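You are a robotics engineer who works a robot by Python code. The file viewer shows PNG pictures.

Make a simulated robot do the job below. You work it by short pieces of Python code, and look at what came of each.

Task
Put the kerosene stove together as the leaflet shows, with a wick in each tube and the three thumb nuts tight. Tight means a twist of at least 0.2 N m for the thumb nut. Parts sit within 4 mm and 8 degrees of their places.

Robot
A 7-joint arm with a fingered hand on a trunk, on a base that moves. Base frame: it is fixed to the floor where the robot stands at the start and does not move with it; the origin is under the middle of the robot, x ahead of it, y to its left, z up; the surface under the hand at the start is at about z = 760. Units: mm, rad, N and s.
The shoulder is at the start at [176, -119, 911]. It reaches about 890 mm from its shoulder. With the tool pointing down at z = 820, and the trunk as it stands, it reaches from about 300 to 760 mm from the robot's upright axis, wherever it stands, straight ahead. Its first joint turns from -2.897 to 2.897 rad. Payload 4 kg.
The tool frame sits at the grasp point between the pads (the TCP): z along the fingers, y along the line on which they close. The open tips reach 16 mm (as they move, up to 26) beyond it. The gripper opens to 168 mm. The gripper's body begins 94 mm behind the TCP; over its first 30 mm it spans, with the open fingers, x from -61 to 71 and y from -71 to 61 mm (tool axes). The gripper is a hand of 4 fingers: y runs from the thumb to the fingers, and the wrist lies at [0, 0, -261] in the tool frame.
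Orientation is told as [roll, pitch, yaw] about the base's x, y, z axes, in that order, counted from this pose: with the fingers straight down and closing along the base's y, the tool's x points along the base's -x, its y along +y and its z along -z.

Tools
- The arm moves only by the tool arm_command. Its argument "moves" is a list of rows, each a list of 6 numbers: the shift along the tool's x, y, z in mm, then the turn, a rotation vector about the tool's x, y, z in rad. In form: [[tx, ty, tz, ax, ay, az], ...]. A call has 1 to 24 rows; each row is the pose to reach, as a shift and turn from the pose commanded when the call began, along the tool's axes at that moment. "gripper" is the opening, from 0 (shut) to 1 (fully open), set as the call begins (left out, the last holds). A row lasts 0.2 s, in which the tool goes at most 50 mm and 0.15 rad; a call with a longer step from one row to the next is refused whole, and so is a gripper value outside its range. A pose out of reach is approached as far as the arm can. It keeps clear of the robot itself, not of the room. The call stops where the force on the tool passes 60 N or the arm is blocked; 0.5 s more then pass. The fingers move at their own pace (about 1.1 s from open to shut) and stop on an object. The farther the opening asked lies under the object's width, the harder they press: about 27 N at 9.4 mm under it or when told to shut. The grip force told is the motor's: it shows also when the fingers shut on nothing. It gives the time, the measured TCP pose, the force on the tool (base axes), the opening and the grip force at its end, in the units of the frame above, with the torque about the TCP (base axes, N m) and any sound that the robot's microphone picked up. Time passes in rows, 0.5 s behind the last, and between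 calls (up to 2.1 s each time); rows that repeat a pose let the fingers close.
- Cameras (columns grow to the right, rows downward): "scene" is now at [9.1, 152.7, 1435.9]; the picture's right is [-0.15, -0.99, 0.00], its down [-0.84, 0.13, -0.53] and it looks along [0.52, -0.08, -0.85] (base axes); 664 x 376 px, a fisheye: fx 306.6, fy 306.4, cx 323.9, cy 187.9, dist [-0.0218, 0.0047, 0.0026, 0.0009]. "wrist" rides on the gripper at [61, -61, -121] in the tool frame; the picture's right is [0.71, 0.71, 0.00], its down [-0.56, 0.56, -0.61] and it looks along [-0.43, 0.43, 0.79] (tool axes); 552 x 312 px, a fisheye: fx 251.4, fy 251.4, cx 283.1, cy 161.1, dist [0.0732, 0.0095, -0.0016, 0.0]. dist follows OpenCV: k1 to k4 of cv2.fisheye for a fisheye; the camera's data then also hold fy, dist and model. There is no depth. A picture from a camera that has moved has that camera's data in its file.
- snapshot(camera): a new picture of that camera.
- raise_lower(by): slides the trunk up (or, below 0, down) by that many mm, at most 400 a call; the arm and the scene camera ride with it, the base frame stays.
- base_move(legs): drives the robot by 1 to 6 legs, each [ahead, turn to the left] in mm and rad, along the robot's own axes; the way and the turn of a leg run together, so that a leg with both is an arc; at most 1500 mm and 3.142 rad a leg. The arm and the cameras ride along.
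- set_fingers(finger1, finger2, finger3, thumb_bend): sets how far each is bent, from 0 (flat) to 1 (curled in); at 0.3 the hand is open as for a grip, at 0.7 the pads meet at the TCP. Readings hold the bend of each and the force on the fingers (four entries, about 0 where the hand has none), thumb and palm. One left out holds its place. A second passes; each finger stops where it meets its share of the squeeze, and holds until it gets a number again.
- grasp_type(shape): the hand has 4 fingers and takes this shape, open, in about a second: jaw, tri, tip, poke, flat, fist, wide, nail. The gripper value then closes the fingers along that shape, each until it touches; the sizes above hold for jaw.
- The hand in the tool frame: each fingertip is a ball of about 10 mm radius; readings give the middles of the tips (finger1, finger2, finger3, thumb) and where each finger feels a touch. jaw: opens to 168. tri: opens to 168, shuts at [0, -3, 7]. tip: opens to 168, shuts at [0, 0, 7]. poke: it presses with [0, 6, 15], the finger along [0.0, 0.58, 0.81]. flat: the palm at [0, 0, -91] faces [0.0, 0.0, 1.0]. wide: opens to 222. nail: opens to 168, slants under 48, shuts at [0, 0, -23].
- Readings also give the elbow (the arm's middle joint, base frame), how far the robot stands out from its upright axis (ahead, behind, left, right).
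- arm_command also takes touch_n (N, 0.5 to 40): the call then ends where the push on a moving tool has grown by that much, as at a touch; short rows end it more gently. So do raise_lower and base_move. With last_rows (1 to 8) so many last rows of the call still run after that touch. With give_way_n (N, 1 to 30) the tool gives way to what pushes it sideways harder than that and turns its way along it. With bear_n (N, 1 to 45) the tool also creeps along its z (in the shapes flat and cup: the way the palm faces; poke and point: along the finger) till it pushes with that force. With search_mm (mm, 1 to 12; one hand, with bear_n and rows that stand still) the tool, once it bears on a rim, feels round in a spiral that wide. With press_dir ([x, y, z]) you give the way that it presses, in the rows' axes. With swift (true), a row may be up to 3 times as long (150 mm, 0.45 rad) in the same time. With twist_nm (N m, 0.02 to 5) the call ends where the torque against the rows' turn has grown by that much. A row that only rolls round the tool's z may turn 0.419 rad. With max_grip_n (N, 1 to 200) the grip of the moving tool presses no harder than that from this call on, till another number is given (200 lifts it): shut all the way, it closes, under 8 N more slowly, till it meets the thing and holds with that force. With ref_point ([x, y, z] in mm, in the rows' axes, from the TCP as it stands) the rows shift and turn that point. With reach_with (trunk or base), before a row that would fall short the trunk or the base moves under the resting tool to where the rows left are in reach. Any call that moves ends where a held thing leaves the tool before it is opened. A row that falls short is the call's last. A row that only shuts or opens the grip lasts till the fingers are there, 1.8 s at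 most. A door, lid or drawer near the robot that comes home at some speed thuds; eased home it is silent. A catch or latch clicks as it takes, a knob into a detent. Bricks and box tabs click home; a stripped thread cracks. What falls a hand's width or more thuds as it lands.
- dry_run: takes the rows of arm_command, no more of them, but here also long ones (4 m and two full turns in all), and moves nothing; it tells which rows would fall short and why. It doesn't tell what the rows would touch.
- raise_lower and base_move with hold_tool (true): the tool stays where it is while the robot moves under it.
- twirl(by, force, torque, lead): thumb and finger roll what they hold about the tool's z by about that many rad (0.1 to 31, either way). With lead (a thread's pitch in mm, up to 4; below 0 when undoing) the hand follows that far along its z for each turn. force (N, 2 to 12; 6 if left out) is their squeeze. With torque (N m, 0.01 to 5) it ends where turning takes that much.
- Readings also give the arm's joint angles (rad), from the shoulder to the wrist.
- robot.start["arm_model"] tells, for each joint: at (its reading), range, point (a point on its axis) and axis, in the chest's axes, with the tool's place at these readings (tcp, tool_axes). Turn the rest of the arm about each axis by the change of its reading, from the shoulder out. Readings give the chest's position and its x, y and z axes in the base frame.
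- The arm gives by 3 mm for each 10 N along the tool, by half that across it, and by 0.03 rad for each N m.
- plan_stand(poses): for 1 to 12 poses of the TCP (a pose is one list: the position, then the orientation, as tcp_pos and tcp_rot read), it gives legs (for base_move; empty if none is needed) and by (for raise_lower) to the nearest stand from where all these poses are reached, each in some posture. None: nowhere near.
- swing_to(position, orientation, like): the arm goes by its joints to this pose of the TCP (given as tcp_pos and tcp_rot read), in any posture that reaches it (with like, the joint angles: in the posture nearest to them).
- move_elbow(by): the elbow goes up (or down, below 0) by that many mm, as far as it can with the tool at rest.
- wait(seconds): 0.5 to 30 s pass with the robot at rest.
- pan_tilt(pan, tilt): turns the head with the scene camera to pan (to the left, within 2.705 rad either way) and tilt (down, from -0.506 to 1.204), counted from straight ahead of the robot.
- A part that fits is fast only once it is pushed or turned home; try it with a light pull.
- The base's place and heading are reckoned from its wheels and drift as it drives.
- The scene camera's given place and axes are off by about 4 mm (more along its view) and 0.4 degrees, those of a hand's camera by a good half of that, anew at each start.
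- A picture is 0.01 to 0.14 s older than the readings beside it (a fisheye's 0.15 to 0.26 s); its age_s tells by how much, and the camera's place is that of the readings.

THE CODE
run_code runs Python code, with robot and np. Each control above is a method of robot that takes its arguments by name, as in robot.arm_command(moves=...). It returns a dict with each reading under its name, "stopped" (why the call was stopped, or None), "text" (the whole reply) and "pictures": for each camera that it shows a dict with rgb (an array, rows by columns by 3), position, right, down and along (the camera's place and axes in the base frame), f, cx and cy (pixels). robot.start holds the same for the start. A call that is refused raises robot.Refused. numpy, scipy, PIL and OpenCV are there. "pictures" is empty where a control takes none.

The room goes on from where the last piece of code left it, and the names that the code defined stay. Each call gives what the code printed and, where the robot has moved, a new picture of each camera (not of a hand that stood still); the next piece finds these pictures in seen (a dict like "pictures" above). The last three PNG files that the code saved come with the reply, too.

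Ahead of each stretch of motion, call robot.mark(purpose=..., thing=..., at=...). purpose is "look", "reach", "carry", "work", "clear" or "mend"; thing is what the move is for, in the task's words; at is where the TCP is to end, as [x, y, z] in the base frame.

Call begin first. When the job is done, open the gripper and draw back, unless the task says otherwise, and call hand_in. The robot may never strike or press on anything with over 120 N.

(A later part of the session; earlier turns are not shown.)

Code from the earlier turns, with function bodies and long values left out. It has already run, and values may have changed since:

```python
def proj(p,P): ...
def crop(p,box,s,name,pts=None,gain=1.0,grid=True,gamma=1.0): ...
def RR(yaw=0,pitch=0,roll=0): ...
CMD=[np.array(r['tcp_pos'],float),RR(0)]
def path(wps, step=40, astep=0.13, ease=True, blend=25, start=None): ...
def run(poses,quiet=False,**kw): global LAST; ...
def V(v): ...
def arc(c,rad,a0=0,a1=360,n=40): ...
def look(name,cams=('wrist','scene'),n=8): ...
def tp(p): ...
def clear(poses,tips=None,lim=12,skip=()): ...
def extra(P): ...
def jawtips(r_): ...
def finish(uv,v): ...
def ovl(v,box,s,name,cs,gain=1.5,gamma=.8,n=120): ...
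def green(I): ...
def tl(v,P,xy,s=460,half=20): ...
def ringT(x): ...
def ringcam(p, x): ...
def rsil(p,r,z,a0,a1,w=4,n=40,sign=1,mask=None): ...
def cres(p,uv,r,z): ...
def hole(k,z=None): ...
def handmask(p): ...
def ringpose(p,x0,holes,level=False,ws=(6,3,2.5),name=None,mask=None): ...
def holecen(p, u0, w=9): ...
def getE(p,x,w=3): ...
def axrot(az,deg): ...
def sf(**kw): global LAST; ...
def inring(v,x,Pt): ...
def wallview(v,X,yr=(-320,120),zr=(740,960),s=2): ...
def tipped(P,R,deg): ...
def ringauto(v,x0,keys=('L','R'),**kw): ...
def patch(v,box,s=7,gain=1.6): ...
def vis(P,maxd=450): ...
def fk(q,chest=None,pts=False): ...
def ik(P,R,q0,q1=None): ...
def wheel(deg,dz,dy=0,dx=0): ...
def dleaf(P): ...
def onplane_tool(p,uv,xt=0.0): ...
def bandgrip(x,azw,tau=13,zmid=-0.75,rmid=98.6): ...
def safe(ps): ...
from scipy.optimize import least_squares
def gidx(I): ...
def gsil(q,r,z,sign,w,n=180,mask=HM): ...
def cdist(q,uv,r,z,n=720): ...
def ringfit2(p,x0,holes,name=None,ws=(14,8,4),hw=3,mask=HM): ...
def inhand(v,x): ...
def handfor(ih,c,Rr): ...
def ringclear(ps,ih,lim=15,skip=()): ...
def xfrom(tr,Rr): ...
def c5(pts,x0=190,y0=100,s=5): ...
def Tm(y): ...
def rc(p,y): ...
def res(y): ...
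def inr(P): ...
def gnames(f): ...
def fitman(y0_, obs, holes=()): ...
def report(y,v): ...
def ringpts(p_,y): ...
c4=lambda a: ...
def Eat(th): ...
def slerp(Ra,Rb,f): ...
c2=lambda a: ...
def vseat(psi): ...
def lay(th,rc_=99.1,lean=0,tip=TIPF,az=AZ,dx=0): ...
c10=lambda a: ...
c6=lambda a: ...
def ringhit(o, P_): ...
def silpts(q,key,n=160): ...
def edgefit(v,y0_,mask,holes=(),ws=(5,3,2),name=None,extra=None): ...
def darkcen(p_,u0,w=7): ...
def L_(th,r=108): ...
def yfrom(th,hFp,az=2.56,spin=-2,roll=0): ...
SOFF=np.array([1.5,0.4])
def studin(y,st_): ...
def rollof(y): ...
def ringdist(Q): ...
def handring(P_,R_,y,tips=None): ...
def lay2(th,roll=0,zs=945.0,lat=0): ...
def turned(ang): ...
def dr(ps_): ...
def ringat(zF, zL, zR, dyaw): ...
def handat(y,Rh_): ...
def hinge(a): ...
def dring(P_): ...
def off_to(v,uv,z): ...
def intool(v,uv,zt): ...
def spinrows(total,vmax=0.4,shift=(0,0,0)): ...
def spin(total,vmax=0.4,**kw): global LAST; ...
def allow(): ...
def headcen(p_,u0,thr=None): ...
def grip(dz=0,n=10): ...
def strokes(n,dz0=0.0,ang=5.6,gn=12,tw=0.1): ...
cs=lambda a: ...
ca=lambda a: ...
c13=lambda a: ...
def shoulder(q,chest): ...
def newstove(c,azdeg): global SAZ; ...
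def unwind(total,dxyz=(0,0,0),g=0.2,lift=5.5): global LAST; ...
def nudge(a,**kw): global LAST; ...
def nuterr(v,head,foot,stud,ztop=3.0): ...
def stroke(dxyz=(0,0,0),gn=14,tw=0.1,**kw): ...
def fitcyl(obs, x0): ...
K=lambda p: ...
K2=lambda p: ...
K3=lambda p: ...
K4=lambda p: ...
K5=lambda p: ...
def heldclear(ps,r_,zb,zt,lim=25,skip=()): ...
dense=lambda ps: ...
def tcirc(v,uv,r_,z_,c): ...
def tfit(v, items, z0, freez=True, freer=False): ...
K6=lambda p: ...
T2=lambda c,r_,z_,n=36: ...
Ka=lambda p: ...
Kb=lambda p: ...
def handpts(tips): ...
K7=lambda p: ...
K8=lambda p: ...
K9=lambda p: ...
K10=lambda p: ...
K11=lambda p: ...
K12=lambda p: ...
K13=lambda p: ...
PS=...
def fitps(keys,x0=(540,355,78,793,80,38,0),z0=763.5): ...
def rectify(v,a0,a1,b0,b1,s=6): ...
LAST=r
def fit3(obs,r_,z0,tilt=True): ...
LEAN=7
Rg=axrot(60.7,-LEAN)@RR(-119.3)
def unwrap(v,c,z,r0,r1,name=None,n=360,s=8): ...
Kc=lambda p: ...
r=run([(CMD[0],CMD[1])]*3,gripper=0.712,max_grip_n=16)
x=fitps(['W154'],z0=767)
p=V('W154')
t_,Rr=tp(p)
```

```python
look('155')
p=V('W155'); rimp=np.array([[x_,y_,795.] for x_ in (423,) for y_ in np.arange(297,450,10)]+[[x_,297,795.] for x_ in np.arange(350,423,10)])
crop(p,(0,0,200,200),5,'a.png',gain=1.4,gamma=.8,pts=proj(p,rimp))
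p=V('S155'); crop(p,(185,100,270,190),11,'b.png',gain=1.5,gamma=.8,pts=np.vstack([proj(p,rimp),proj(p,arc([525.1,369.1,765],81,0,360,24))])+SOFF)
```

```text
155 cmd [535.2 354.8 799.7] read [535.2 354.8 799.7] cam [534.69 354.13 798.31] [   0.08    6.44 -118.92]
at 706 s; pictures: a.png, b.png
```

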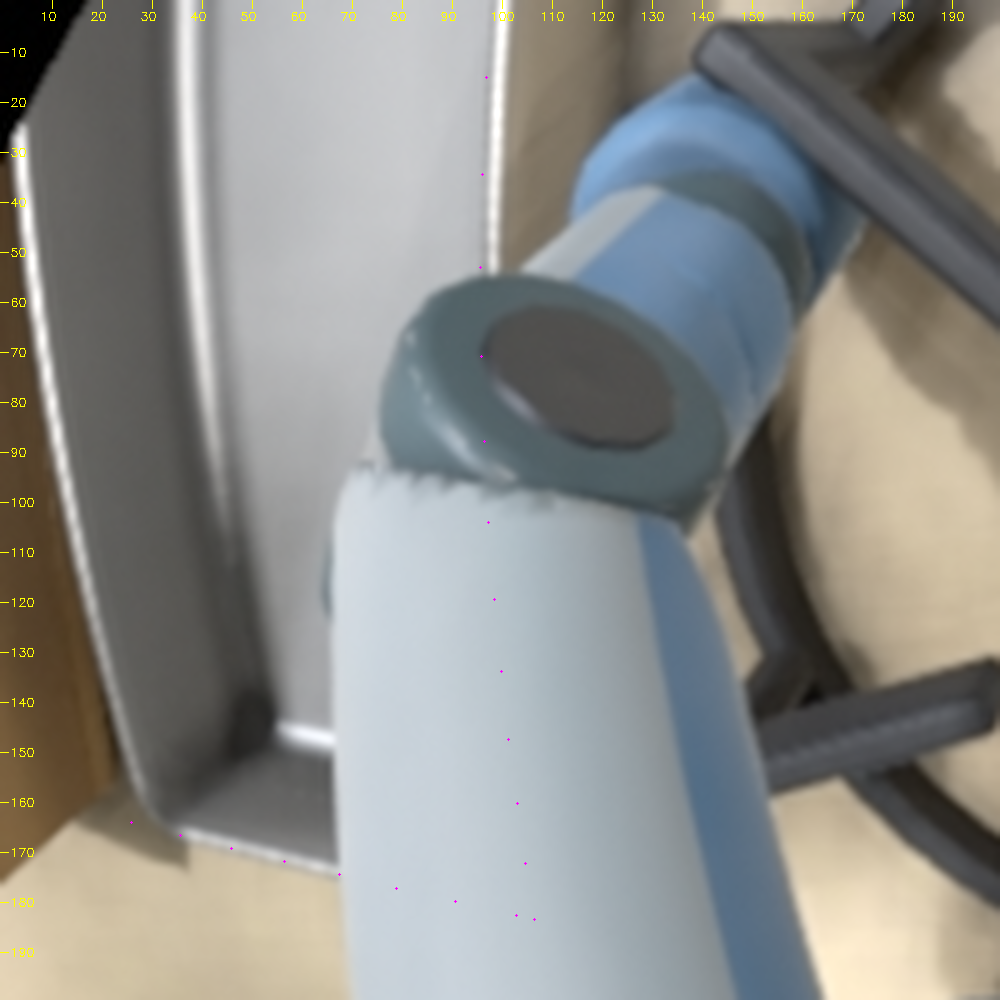

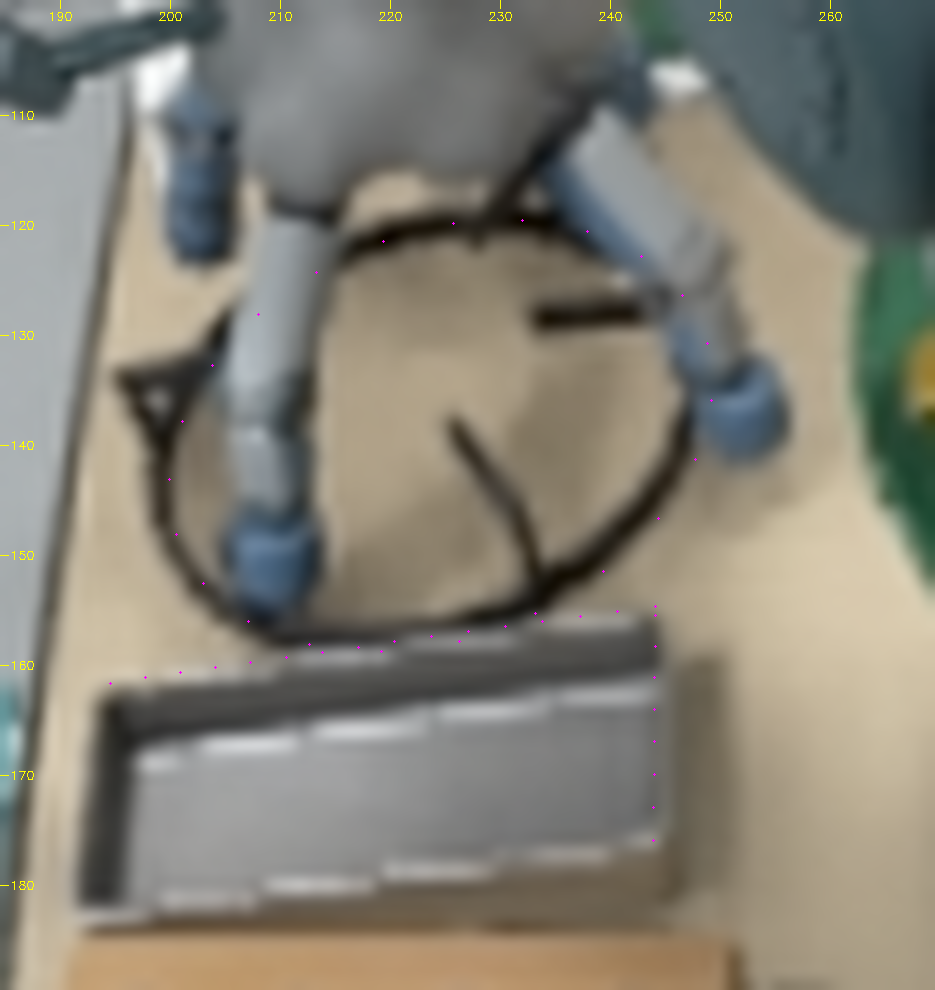

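```python
c=CMD[0].copy(); PC=np.array([526.0,370.0]); yt=Rg[:2,1]; xt=Rg[:2,0]
hv=np.r_[PC+yt*2.5-xt*0.6,818]
ps=[(c+np.r_[-xt*1.5,4],Rg),(c+np.r_[-xt*1.0,14],Rg),(c*0.5+hv*0.5+[0,0,11],Rg),(hv,Rg),(hv,Rg)]
assert safe(ps)
robot.mark(purpose="mend",thing="pan support",at=list(map(float,hv)))
r=run(ps,gripper=0.81); print(r['fingertips'],r['bend']); look('156',cams=('wrist',))
crop(V('W156'),(60,0,430,245),3,'a.png',gain=1.4,gamma=.8)
```

```text
t=707.7 stop=None pos=[528.3, 368.1, 816.6] rot=[  -0.2    6.9 -119.5] F=[-0.3, 0.2, -0.1] T=[0.0, -0.01, 0.0] w=180.2 gf=0.0 ff=[0.0, 0.1, 0.0, 0.0, 0.0, 0.0] | joints allow a turn about the tool's z of=[1.745, -5.061] | stops so far=1, the hardest at 73 N
   cmd-meas [-0.41  0.16  1.4 ] q [-0.361, -0.199, 0.918, 0.983, -0.14, 1.133, 1.206] elbow [279.2, 180.2, 1135.3] chest z 1004.0
[[99.4, 0.2, 2.7], [0.0, 99.7, 2.6], [-99.2, -0.7, 3.0], [0.3, -100.2, 2.8]] [0.26, 0.26, 0.26, 0.23]
156 cmd [527.89 368.26 818.  ] read [528.3 368.1 816.6] cam [526.05 368.44 817.61] [  -0.27    6.85 -119.45]
at 708 s; pictures: scene, wrist, a.png
```

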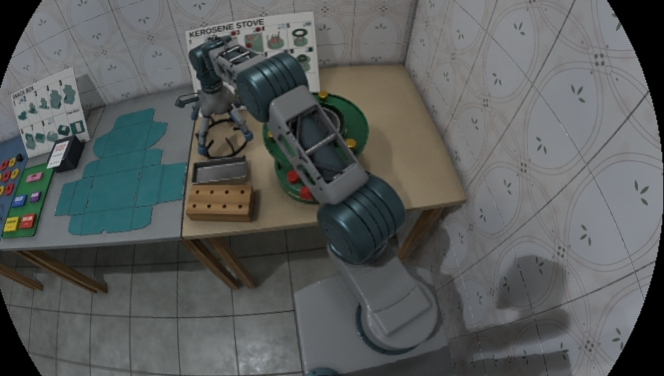

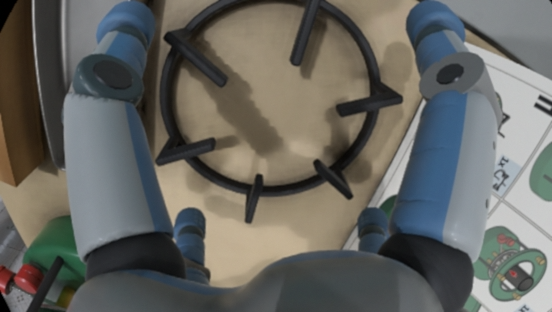

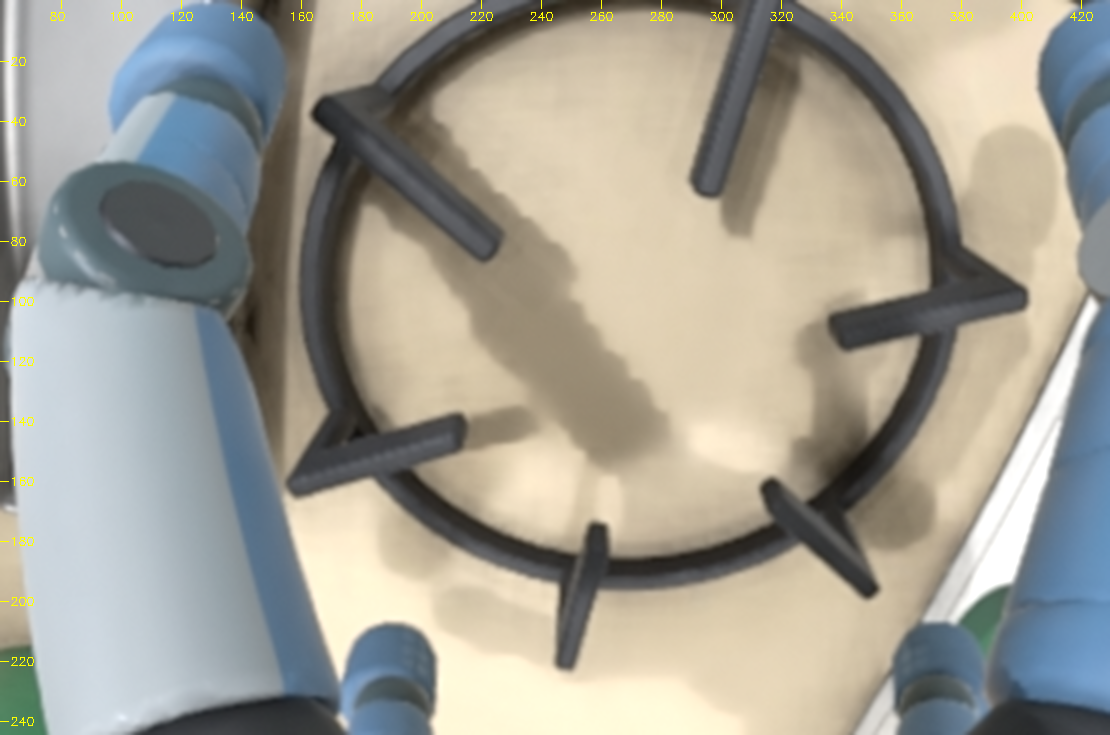

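```python
def fitps2(v,Kf,ring,pr,dims=None,show=True):
    p=V(v); t_,Rr=tp(p); cam=p['position']
    def model(x):
        R_r,Ro,Ri,Hh=(x[4:8] if dims is None else dims); zt=x[2]; o=[]; pts=[]
        uv=Kf(ring); C=proj(p,arc([x[0],x[1],zt-Hh],R_r,0,360,720)); d=np.linalg.norm(uv[:,None]-C[None,:-1],axis=2); j=d.argmin(1); t=C[j+1]-C[j]; t/=np.linalg.norm(t,axis=1,keepdims=True); e=uv-C[j]; o.append(0.5*(e[:,0]*t[:,1]-e[:,1]*t[:,0]))
        for a,(co,ie) in pr.items():
            u=np.array([np.cos(np.radians(a+x[3])),np.sin(np.radians(a+x[3]))])
            if co is not None: o.append(proj(p,np.r_[x[:2]+u*Ro,zt]).ravel()-Kf([co])[0])
            if ie is not None: o.append(0.5*(proj(p,np.r_[x[:2]+u*Ri,zt-(7 if (cam[:2]-x[:2])@u<Ri else 0)]).ravel()-Kf([ie])[0]))
        if dims is None: o.append([(x[5]-84)*10])
        return np.concatenate(o)
    s=least_squares(model,np.r_[t_[:2],800,0,[81,84,41,31] if dims is None else []],loss='soft_l1',f_scale=.5); x=s.x
    print(v,x.round(1),'rms',np.sqrt((s.fun**2).mean()).round(2))
    for a in (150,-30):
        u=np.array([np.cos(np.radians(a+x[3])),np.sin(np.radians(a+x[3]))]); print('  leg',a,'top in tool',(Rr.T@(np.r_[x[:2]+u*84,x[2]]-t_)).round(1))
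    print('  centre - tcp (world)',(np.r_[x[:2],x[2]]-t_).round(1),'along x,y',((x[:2]-t_[:2])@xt/np.linalg.norm(xt)).round(1),((x[:2]-t_[:2])@yt).round(1))
    return x
Kd=lambda p:c5(p,60,0,3)
x=fitps2('W156',Kd,[(440,42),(510,8),(860,52),(915,130),(942,210),(930,380),(890,450),(740,563),(650,582),(500,556),(430,515),(315,350),(312,260),(322,200)],
 {150:((317,106),(493,252)),90:(None,(705,194)),30:((1026,296),(836,333)),-30:((873,594),(767,483)),-90:((565,668),(598,523)),210:((291,488),(463,430))})
for k in ('W152','W153'): fitps2(k,*PS[k])
```

```text
W156 [522.5 372.4 803.9  -0.7  81.7  84.   41.6  35.6] rms 0.49
  leg 150 top in tool [  1.9 -89.   14.4]
  leg -30 top in tool [-1.7 79.  13.2]
  centre - tcp (world) [ -3.6   4.  -13.7] along x,y 1.7 -5.1
W152 [537.8 354.1 797.    0.3  81.6  84.   42.   35.7] rms 0.53
  leg 150 top in tool [ -5.7 -83.9  28.5]
  leg -30 top in tool [-7.4 84.1 27.7]
  centre - tcp (world) [ -1.5  -2.8 -28.7] along x,y -3.2 0.1
W153 [536.4 351.3 803.6   0.6  81.6  84.   41.9  34.8] rms 0.71
  leg 150 top in tool [  1.1 -80.   -5.8]
  leg -30 top in tool [ 0.1 88.  -6.2]
  centre - tcp (world) [ 3.4 -2.   6. ] along x,y -0.1 4.0
at 708 s; pictures: none, as the robot has not moved
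```

```python
Rg=axrot(59.4,-LEAN)@RR(-120.6); xt=Rg[:2,0]/np.linalg.norm(Rg[:2,0]); yt=Rg[:2,1]
tg=np.r_[CMD[0][:2]+xt*0.1,802.0]
ps=path([(tg,Rg)],step=4,blend=0)
assert safe(ps)
robot.mark(purpose="reach",thing="pan support",at=list(map(float,tg)))
r=run(ps,touch_n=3); look('157',cams=('wrist',))
crop(V('W157'),(60,0,430,255),3,'a.png',gain=1.4,gamma=.8)
```

```text
t=709.4 stop=None pos=[526.9, 366.8, 801.9] rot=[  -0.1    6.9 -120.4] F=[0.2, -0.3, -0.4] T=[0.01, 0.02, -0.01] w=180.1 gf=0.1 ff=[0.2, 0.0, 0.1, 0.0, 0.3, 0.1] | touch=[None, None, None, [-0.2, -88.2, -4.0]] | joints allow a turn about the tool's z of=[1.745, -5.061] | stops so far=1, the hardest at 73 N
   cmd-meas [1.04 1.54 0.1 ] q [-0.358, -0.206, 0.932, 1.016, -0.126, 1.087, 1.21] elbow [281.6, 184.2, 1134.8] chest z 1004.0
157 cmd [527.94 368.34 802.  ] read [526.9 366.8 801.9] cam [527.19 366.14 801.93] [  -0.19    6.8  -120.47]
at 709 s; pictures: scene, wrist, a.png
```

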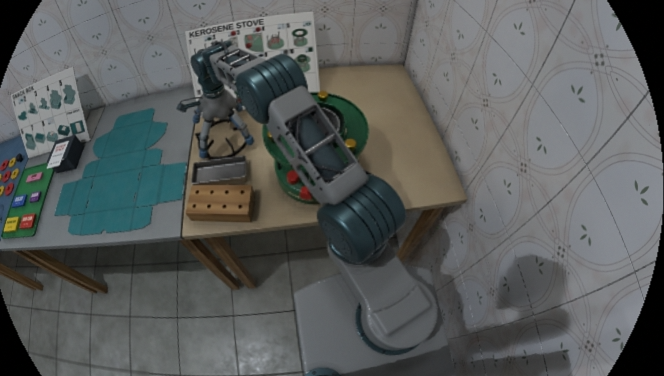

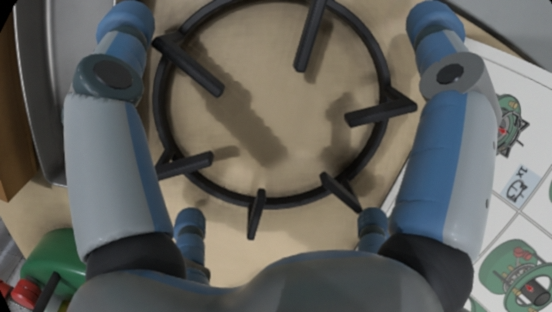

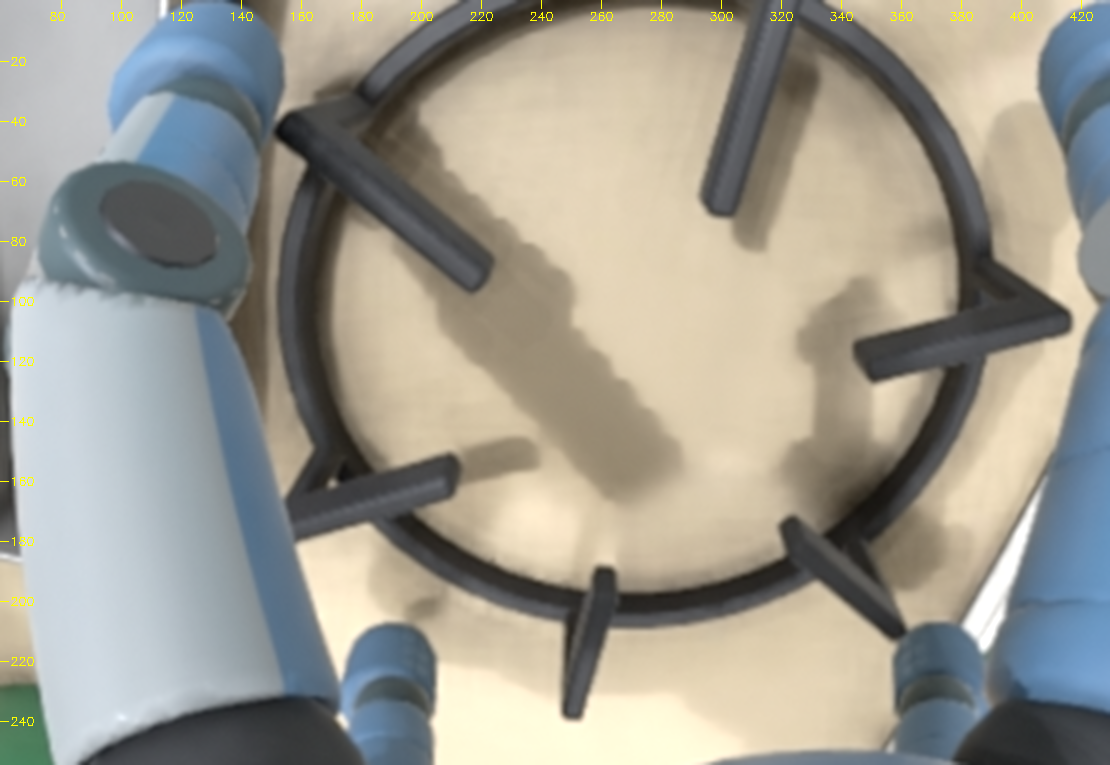

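```python
x=fitps2('W157',Kd,[(420,52),(490,12),(880,52),(940,125),(972,210),(965,400),(925,480),(740,602),(650,620),(500,598),(420,552),(295,370),(290,280),(300,215)],
 {150:((279,124),(484,282)),90:(None,(717,213)),30:((1070,320),(860,361)),-30:((901,636),(786,521)),-90:((573,718),(604,568)),210:(None,(457,472))})
```

```text
W157 [524.5 370.3 805.5  -0.6  81.5  84.   41.4  34.6] rms 0.53
  leg 150 top in tool [  2.8 -88.5  -2.9]
  leg -30 top in tool [ 2.4 79.5 -3.5]
  centre - tcp (world) [-2.7  4.2  3.5] along x,y 2.2 -4.4
at 709 s; pictures: none, as the robot has not moved
```

```python
r=sf(finger2=0.42,thumb_bend=0.42); look('158',cams=('wrist',))
crop(V('W158'),(60,0,430,255),3,'a.png',gain=1.4,gamma=.8)
```

```text
t=710.6 stop=None pos=[526.7, 366.7, 802.1] rot=[  -0.6    7.  -120.5] F=[-1.1, 0.4, 2.6] T=[0.1, 0.18, 0.0] w=115.6 gf=9.3 ff=[0.0, 9.1, 0.0, 0.0, 10.4, 0.0] | mean force=[-1.03, 0.63, 0.9] | touch=[None, [0.2, 88.4, -5.4], None, [2.1, -77.2, -2.8]] | stops so far=1, the hardest at 73 N
[[99.4, 0.2, 2.7], [-0.5, 98.1, 2.7], [-99.2, -0.7, 3.0], [0.1, -85.2, 8.1]] [0.26, 0.27, 0.26, 0.33]
158 cmd [527.94 368.34 802.  ] read [526.7 366.7 802.1] cam [527.72 367.03 801.89] [  -0.55    7.   -120.52]
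at 711 s; pictures: scene, wrist, a.png
```

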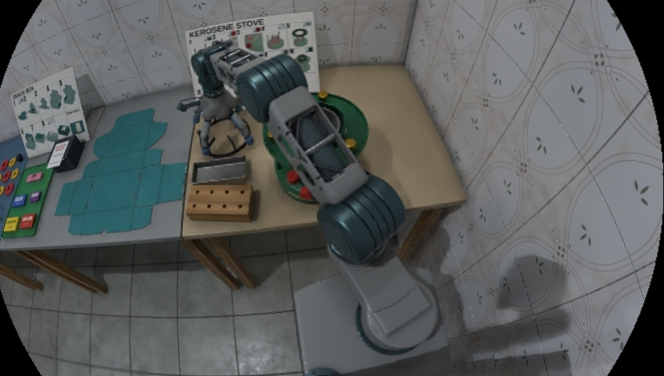

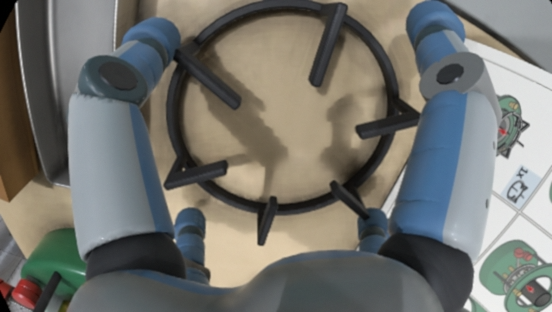

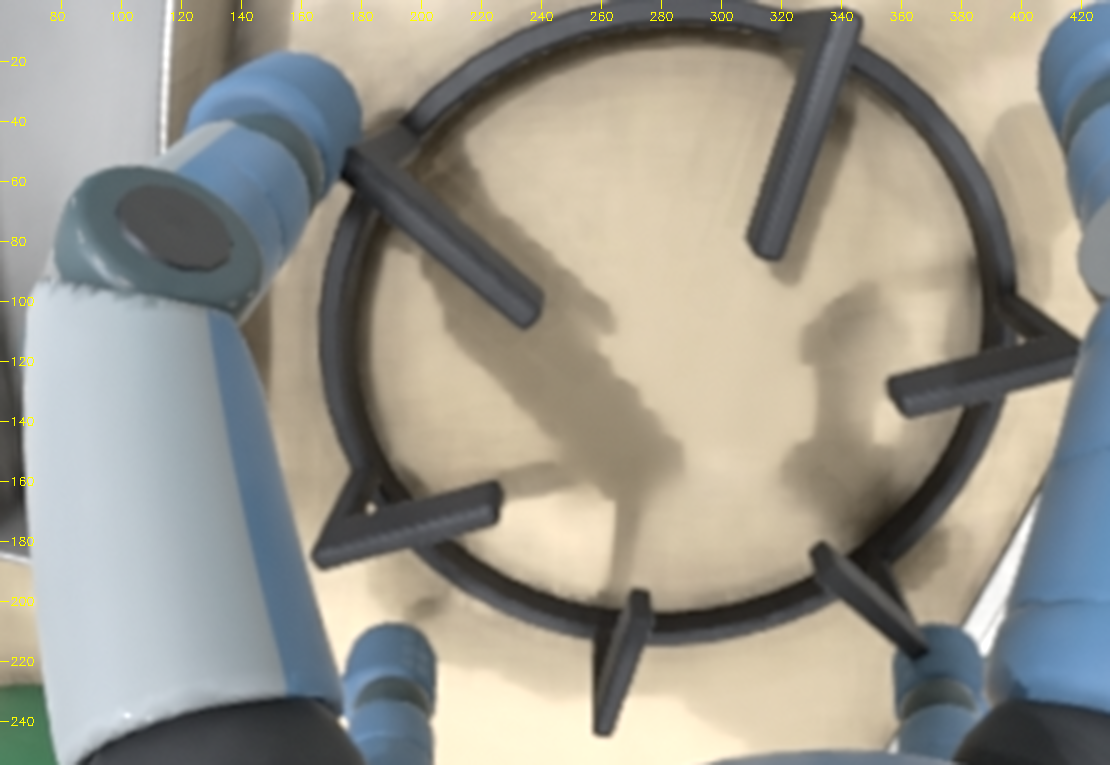

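```python
c=CMD[0].copy()
ps=[(c+[0,0,z],Rg) for z in (3,8,15,22)]
assert safe(ps)
robot.mark(purpose="carry",thing="pan support",at=[363.3,99.8,970])
r=run(ps); print(r['fingertips']); look('159')
crop(V('W159'),(60,0,430,255),3,'a.png',gain=1.4,gamma=.8)
```

```text
t=712.2 stop=stopped in row 4: the held thing left the tool; the commanded pose is now the measured one pos=[527.5, 368.1, 824.2] rot=[  -0.3    6.9 -120.5] F=[-1.5, 1.5, 1.2] T=[0.1, 0.12, -0.01] w=103.1 gf=1.8 ff=[0.1, 0.0, 0.0, 0.1, 3.2, 0.0] | touch=[None, None, None, [-1.3, -65.0, 19.8]] | joints allow a turn about the tool's z of=[1.745, -5.061] | stops so far=1, the hardest at 73 N | stopped in row 4=the held thing left the tool; the commanded pose is now the measured one
   cmd-meas [0. 0. 0.] q [-0.363, -0.194, 0.902, 0.988, -0.147, 1.143, 1.227] elbow [282.4, 178.4, 1139.0] chest z 1004.1
[[99.4, 0.2, 2.7], [-0.4, 82.1, 9.2], [-99.2, -0.7, 3.0], [0.6, -63.9, 10.5]]
159 cmd [527.5 368.1 824.2] read [527.5 368.1 824.2] cam [526.03 366.63 824.56] [  -0.24    6.92 -120.47]
at 713 s; pictures: scene, wrist, a.png
```

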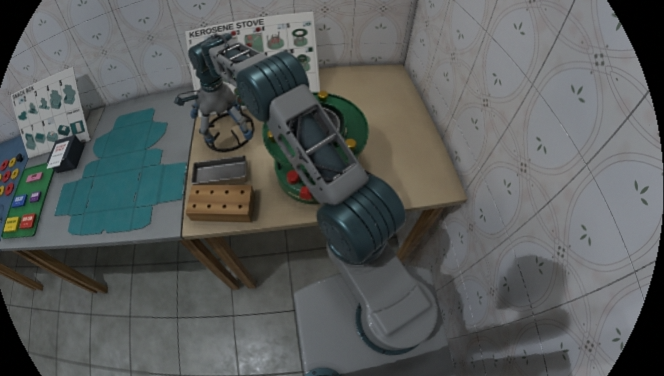

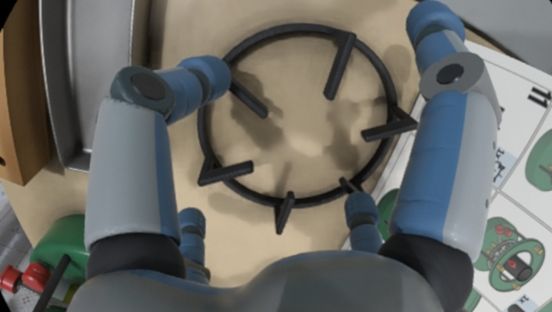

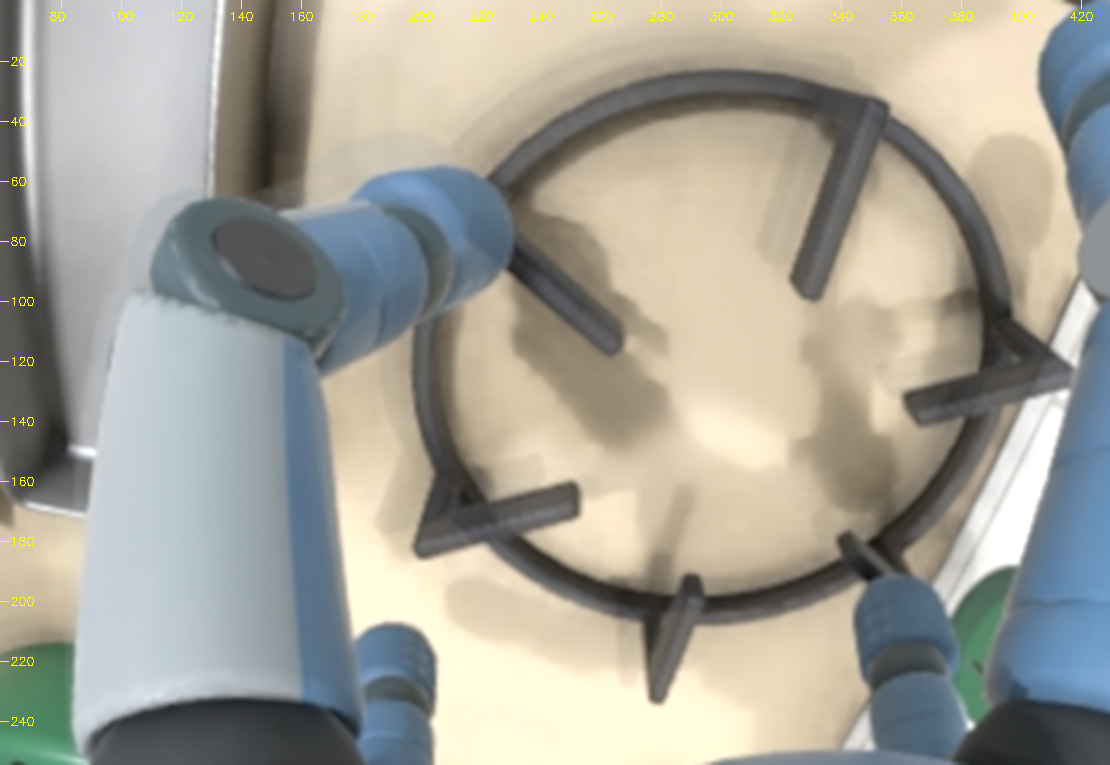

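```python
look('160')
crop(V('W160'),(180,10,430,245),4,'a.png',gain=1.4,gamma=.8)
crop(V('S160'),(185,85,285,190),9,'b.png',gain=1.5,gamma=.8)
```

```text
160 cmd [527.5 368.1 824.2] read [527.5 368.1 824.2] cam [526.03 366.63 824.56] [  -0.24    6.92 -120.47]
at 713 s; pictures: a.png, b.png
```

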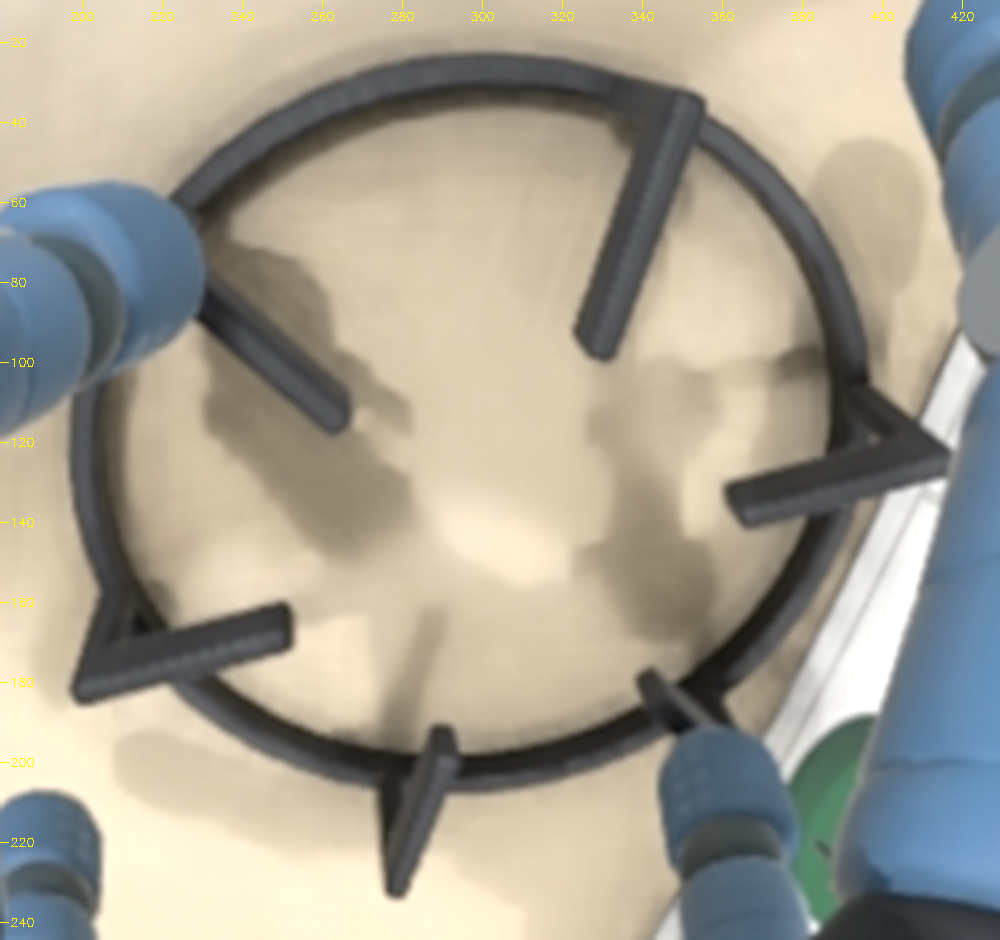

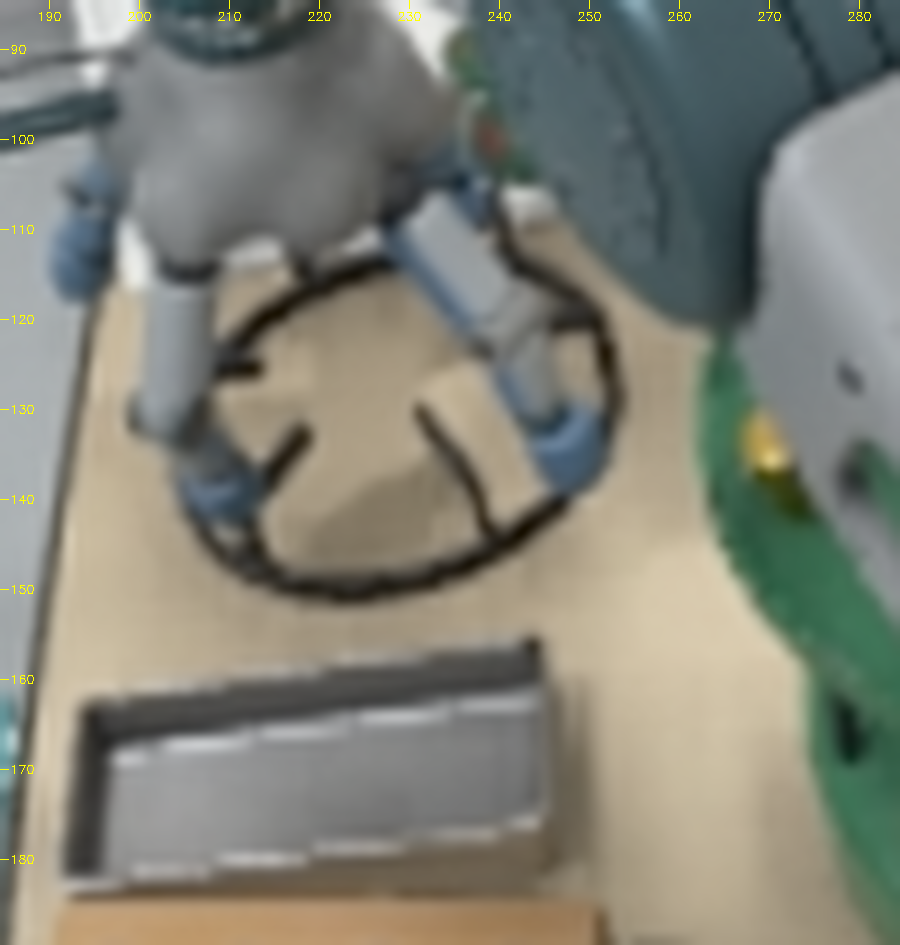

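```python
Ke=lambda p:c5(p,180,10,4)
x=fitps2('W160',Ke,[(230,160),(340,98),(480,68),(580,78),(760,160),(825,250),(848,340),(815,570),(765,650),(570,768),(480,782),(300,757),(220,712),(95,540),(84,450)],
 {150:(None,(344,425)),90:((688,95),(600,357)),30:((952,465),(732,505)),-30:(None,(645,674)),-90:((397,897),(440,727)),210:((75,693),(290,622))})
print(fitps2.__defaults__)
PC=x[:2].copy(); HD=x[3]
a=150+HD; u=np.array([np.cos(np.radians(a)),np.sin(np.radians(a))]); G=PC+u*62.8+[0.7,0.8]; print(G,a)
Rg=RR(a-270)
c=CMD[0].copy()
p0=[(c+[0,0,4],CMD[1]),(c+[0,0,8],CMD[1])]
ps=path([(np.r_[G,831],Rg)],step=15,astep=0.05,start=p0[-1])
print(len(ps),dr(p0+ps+[(np.r_[G,803],Rg)]),clear([(np.r_[G,803],Rg)],jawtips(38),lim=25))
print(dr(p0+ps+[(np.r_[G+[5,5],z],Rg) for z in (803,850,900)]))
```

```text
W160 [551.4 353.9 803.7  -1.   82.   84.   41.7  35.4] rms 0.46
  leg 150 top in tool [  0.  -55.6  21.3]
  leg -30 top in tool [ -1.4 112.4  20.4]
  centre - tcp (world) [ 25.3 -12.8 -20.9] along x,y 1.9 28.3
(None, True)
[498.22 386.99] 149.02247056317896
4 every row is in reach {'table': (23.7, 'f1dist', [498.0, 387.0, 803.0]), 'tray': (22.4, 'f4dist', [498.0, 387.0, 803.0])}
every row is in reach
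at 713 s; pictures: scene, wrist
```

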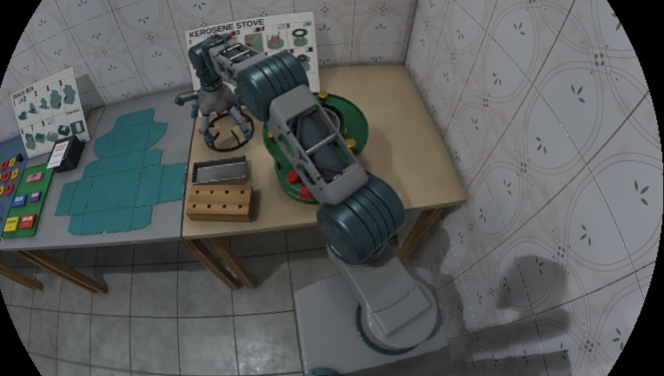

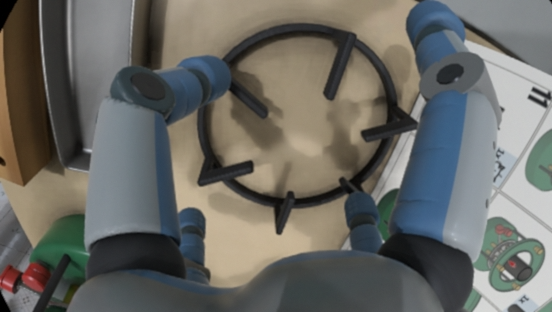

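```python
p0=[(c+[0,0,6],CMD[1]),(c+[0,0,15],CMD[1])]
ps=path([(np.r_[G*0.6+c[:2]*0.4,840],slerp(CMD[1],Rg,0.7)),(np.r_[G,828],Rg)],step=14,astep=0.05,blend=6,start=p0[-1]) if 'slerp' in globals() else None
print(len(ps)); assert safe(p0+ps)
robot.mark(purpose="mend",thing="pan support",at=[float(G[0]),float(G[1]),828])
r=run(p0)
r=run(ps+[ps[-1]],gripper=0.26,max_grip_n=200); print(r['fingertips']); look('161',cams=('wrist',))
crop(V('W161'),(200,20,460,250),4,'a.png',gain=1.4,gamma=.8)
```

```text
5
t=713.9 stop=None pos=[529.2, 366.4, 839.0] rot=[   0.     7.  -120.5] F=[-0.1, -0.5, 0.0] T=[-0.02, 0.02, 0.0] w=94.6 gf=0.0 ff=[0.0, 0.0, 0.0, 0.0, 0.0, 0.0] | joints allow a turn about the tool's z of=[1.745, -5.061] | stops so far=1, the hardest at 73 N
   cmd-meas [-1.7  1.7  0.2] q [-0.368, -0.187, 0.887, 0.963, -0.15, 1.18, 1.23] elbow [276.2, 177.0, 1143.5] chest z 1004.0
t=715.6 stop=None pos=[500.3, 383.8, 830.4] rot=[   0.     0.2 -120.8] F=[0.3, -0.6, 0.2] T=[-0.03, 0.01, 0.02] w=63.6 gf=0.0 ff=[0.0, 0.0, 0.0, 0.1, 0.1, 0.1] | joints allow a turn about the tool's z of=[1.92, -4.189] | stops so far=1, the hardest at 73 N
   cmd-meas [-2.08  3.19 -2.4 ] q [-0.447, -0.194, 0.963, 0.852, 0.005, 1.325, 1.176] elbow [269.0, 214.9, 1123.4] chest z 1004.0
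[[47.2, -0.2, 6.7], [0.1, 40.1, 6.6], [-45.1, -0.3, 7.7], [-0.1, -39.6, 7.3]]
161 cmd [498.22 386.99 828.  ] read [500.3 383.8 830.4] cam [499.87 384.41 830.03] [   0.14    0.01 -120.84]
at 716 s; pictures: scene, wrist, a.png
```

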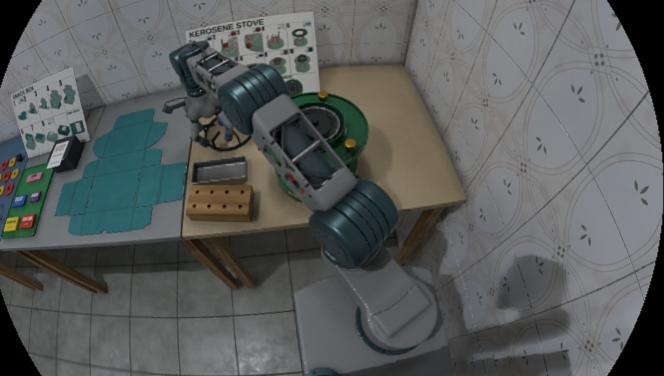

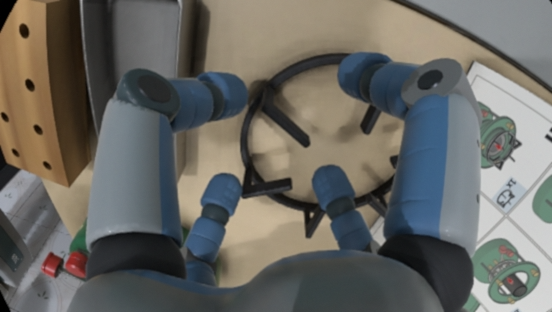

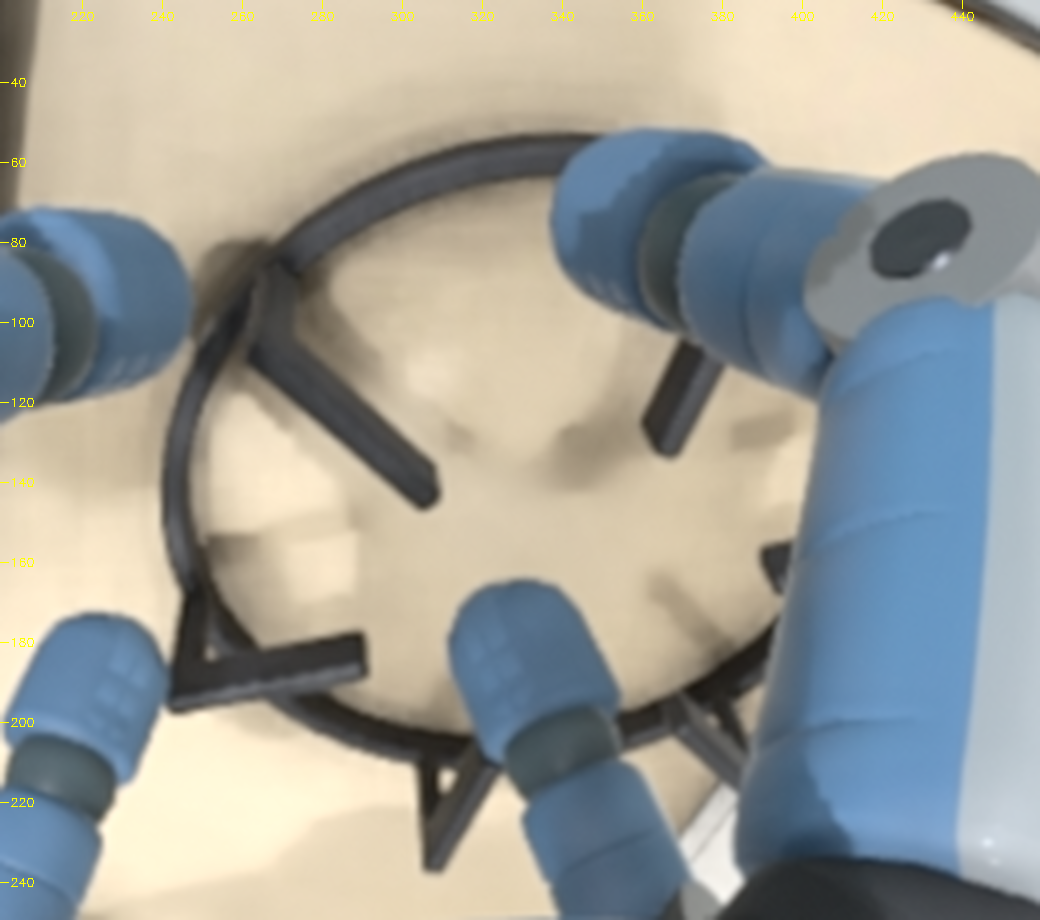

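```python
v='W161'; Kf=lambda p:c5(p,200,20,4); p=V(v); t_,Rr=tp(p)
for z in (24,26,28): print(z,[intool(v,Kf([q])[0],z).round(1) for q in ((257,346),(430,501))])
def f(x):
    o=[]; U=lambda a:np.array([np.cos(np.radians(a+x[3])),np.sin(np.radians(a+x[3]))])
    for a,r_,q in ((150,84,(257,346)),(150,41.7,(430,501)),(210,84,(172,705)),(210,41.7,(366,670)),(-90,84,(434,869)),(90,41.7,(670,452))):
        o.append(proj(p,np.r_[x[:2]+U(a)*r_,x[2]]).ravel()-Kf([q])[0])
    uv=Kf([(350,215),(450,172),(560,155),(178,500),(185,420),(220,335),(350,740),(400,757)]); C=proj(p,arc([x[0],x[1],x[2]-35.4],81.7,0,360,720)); d=np.linalg.norm(uv[:,None]-C[None,:-1],axis=2); o.append(0.5*d.min(1))
    return np.concatenate(o)
s=least_squares(f,[551,354,804,-1],loss='soft_l1',f_scale=.5); x=s.x; print(x.round(1),np.sqrt((s.fun**2).mean()).round(2))
u=np.array([np.cos(np.radians(150+x[3])),np.sin(np.radians(150+x[3]))])
for r_ in (84,62.85,41.7): print(r_,(Rr.T@(np.r_[x[:2]+u*r_,x[2]]-t_)).round(1))
```

```text
24 [array([  2.9, -17.9,  24. ]), array([ 2.4, 23.5, 24. ])]
26 [array([  2.1, -17.3,  26. ]), array([ 1.6, 24.7, 26. ])]
28 [array([  1.3, -16.8,  28. ]), array([ 0.8, 25.8, 28. ])]
[558.  352.9 805.8  -0.9] 0.43
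84 [  2.9 -18.   24.2]
62.85 [ 2.8  3.2 24.2]
41.7 [ 2.8 24.3 24.3]
at 716 s; pictures: none, as the robot has not moved
```

```python
tg=np.array([503.2,384.7,802.8])
ps=path([(np.r_[tg[:2],821],Rg),(tg,Rg)],step=8,blend=3)
assert safe(ps)
robot.mark(purpose="reach",thing="pan support",at=list(map(float,tg)))
r=run(ps,touch_n=3); print(r['fingertips']); look('162',cams=('wrist',))
p=V('W162'); t_,Rr=tp(p)
crop(p,(220,70,350,200),7,'a.png',gain=1.4,gamma=.8,pts=proj(p,t_+np.array([[1+dx,-.75+y,t_[2]-805.3] for y in (-21,0,21) for dx in (-2.5,2.5)])@Rr.T))
```

```text
t=717.2 stop=None pos=[503.5, 382.1, 802.2] rot=[   0.     0.1 -120.8] F=[-0.4, 0.8, -0.2] T=[-0.01, -0.01, -0.03] w=57.4 gf=0.0 ff=[0.1, 0.1, 0.1, 0.0, 0.0, 0.1] | joints allow a turn about the tool's z of=[1.92, -4.189] | stops so far=1, the hardest at 73 N
   cmd-meas [-0.3  2.6  0.6] q [-0.443, -0.19, 1.009, 0.86, 0.003, 1.269, 1.171] elbow [274.7, 215.8, 1112.6] chest z 1004.0
[[38.3, -0.5, 6.7], [0.3, 37.8, 7.2], [-37.6, -0.9, 6.7], [-0.1, -39.6, 7.3]]
162 cmd [503.2 384.7 802.8] read [503.5 382.1 802.2] cam [503.9  382.82 803.95] [   0.21    0.07 -120.95]
at 717 s; pictures: scene, wrist, a.png
```

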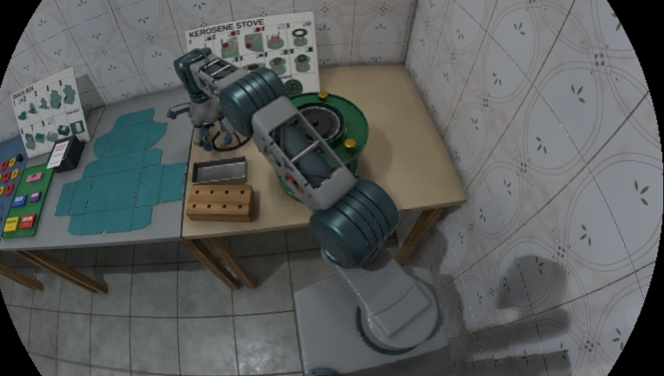

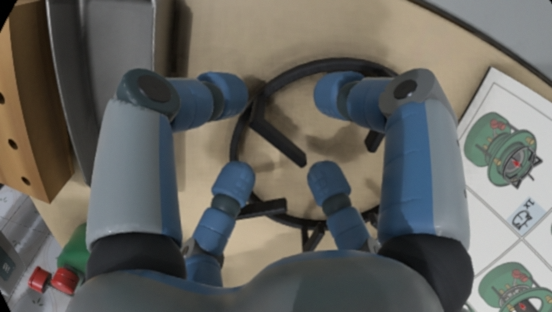

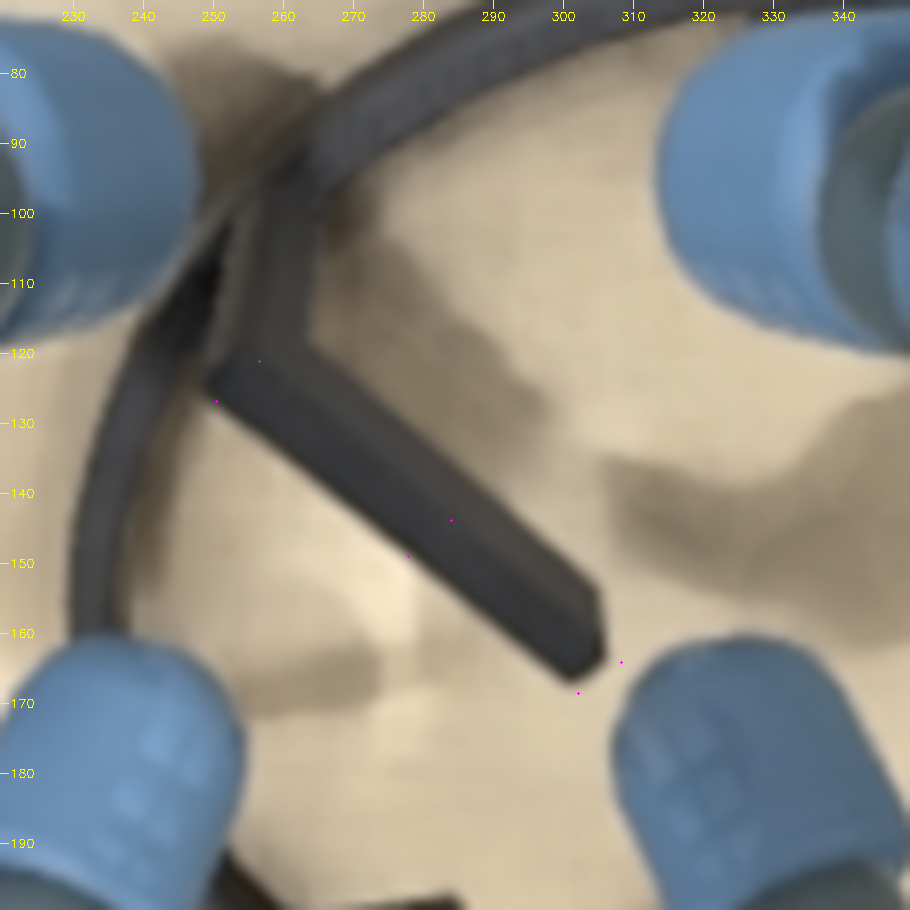

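```python
r=grip(0.3,7.5); print(r['touch'])
if not r['stopped'] and min(r['finger forces'][i] for i in (1,4))>3:
    r=grip(0,20)
look('163',cams=('wrist',))
crop(V('W163'),(200,40,420,250),4,'a.png',gain=1.4,gamma=.8)
```

```text
t=718.8 stop=None pos=[503.6, 382.1, 802.2] rot=[   0.     0.2 -120.8] F=[1.4, -0.6, 0.2] T=[0.02, 0.01, 0.0] w=32.1 gf=0.1 ff=[0.1, 0.5, 0.1, 0.1, 0.2, 0.0] | touch=[None, [-0.3, 19.5, 7.3], None, None] | joints allow a turn about the tool's z of=[1.92, -4.189] | stops so far=1, the hardest at 73 N
   cmd-meas [-0.4  2.6  0.9] q [-0.443, -0.19, 1.009, 0.862, 0.003, 1.269, 1.171] elbow [273.8, 213.4, 1112.9] chest z 1004.0
[[15.2, -0.1, 6.7], [-1.1, 27.8, 7.4], [-17.7, 0.4, 7.5], [0.5, -32.9, 7.1]]
[None, [-0.3, 19.5, 7.3], None, None]
163 cmd [503.2 384.7 803.1] read [503.6 382.1 802.2] cam [504.12 382.75 803.93] [   0.21    0.09 -120.95]
at 719 s; pictures: scene, wrist, a.png
```

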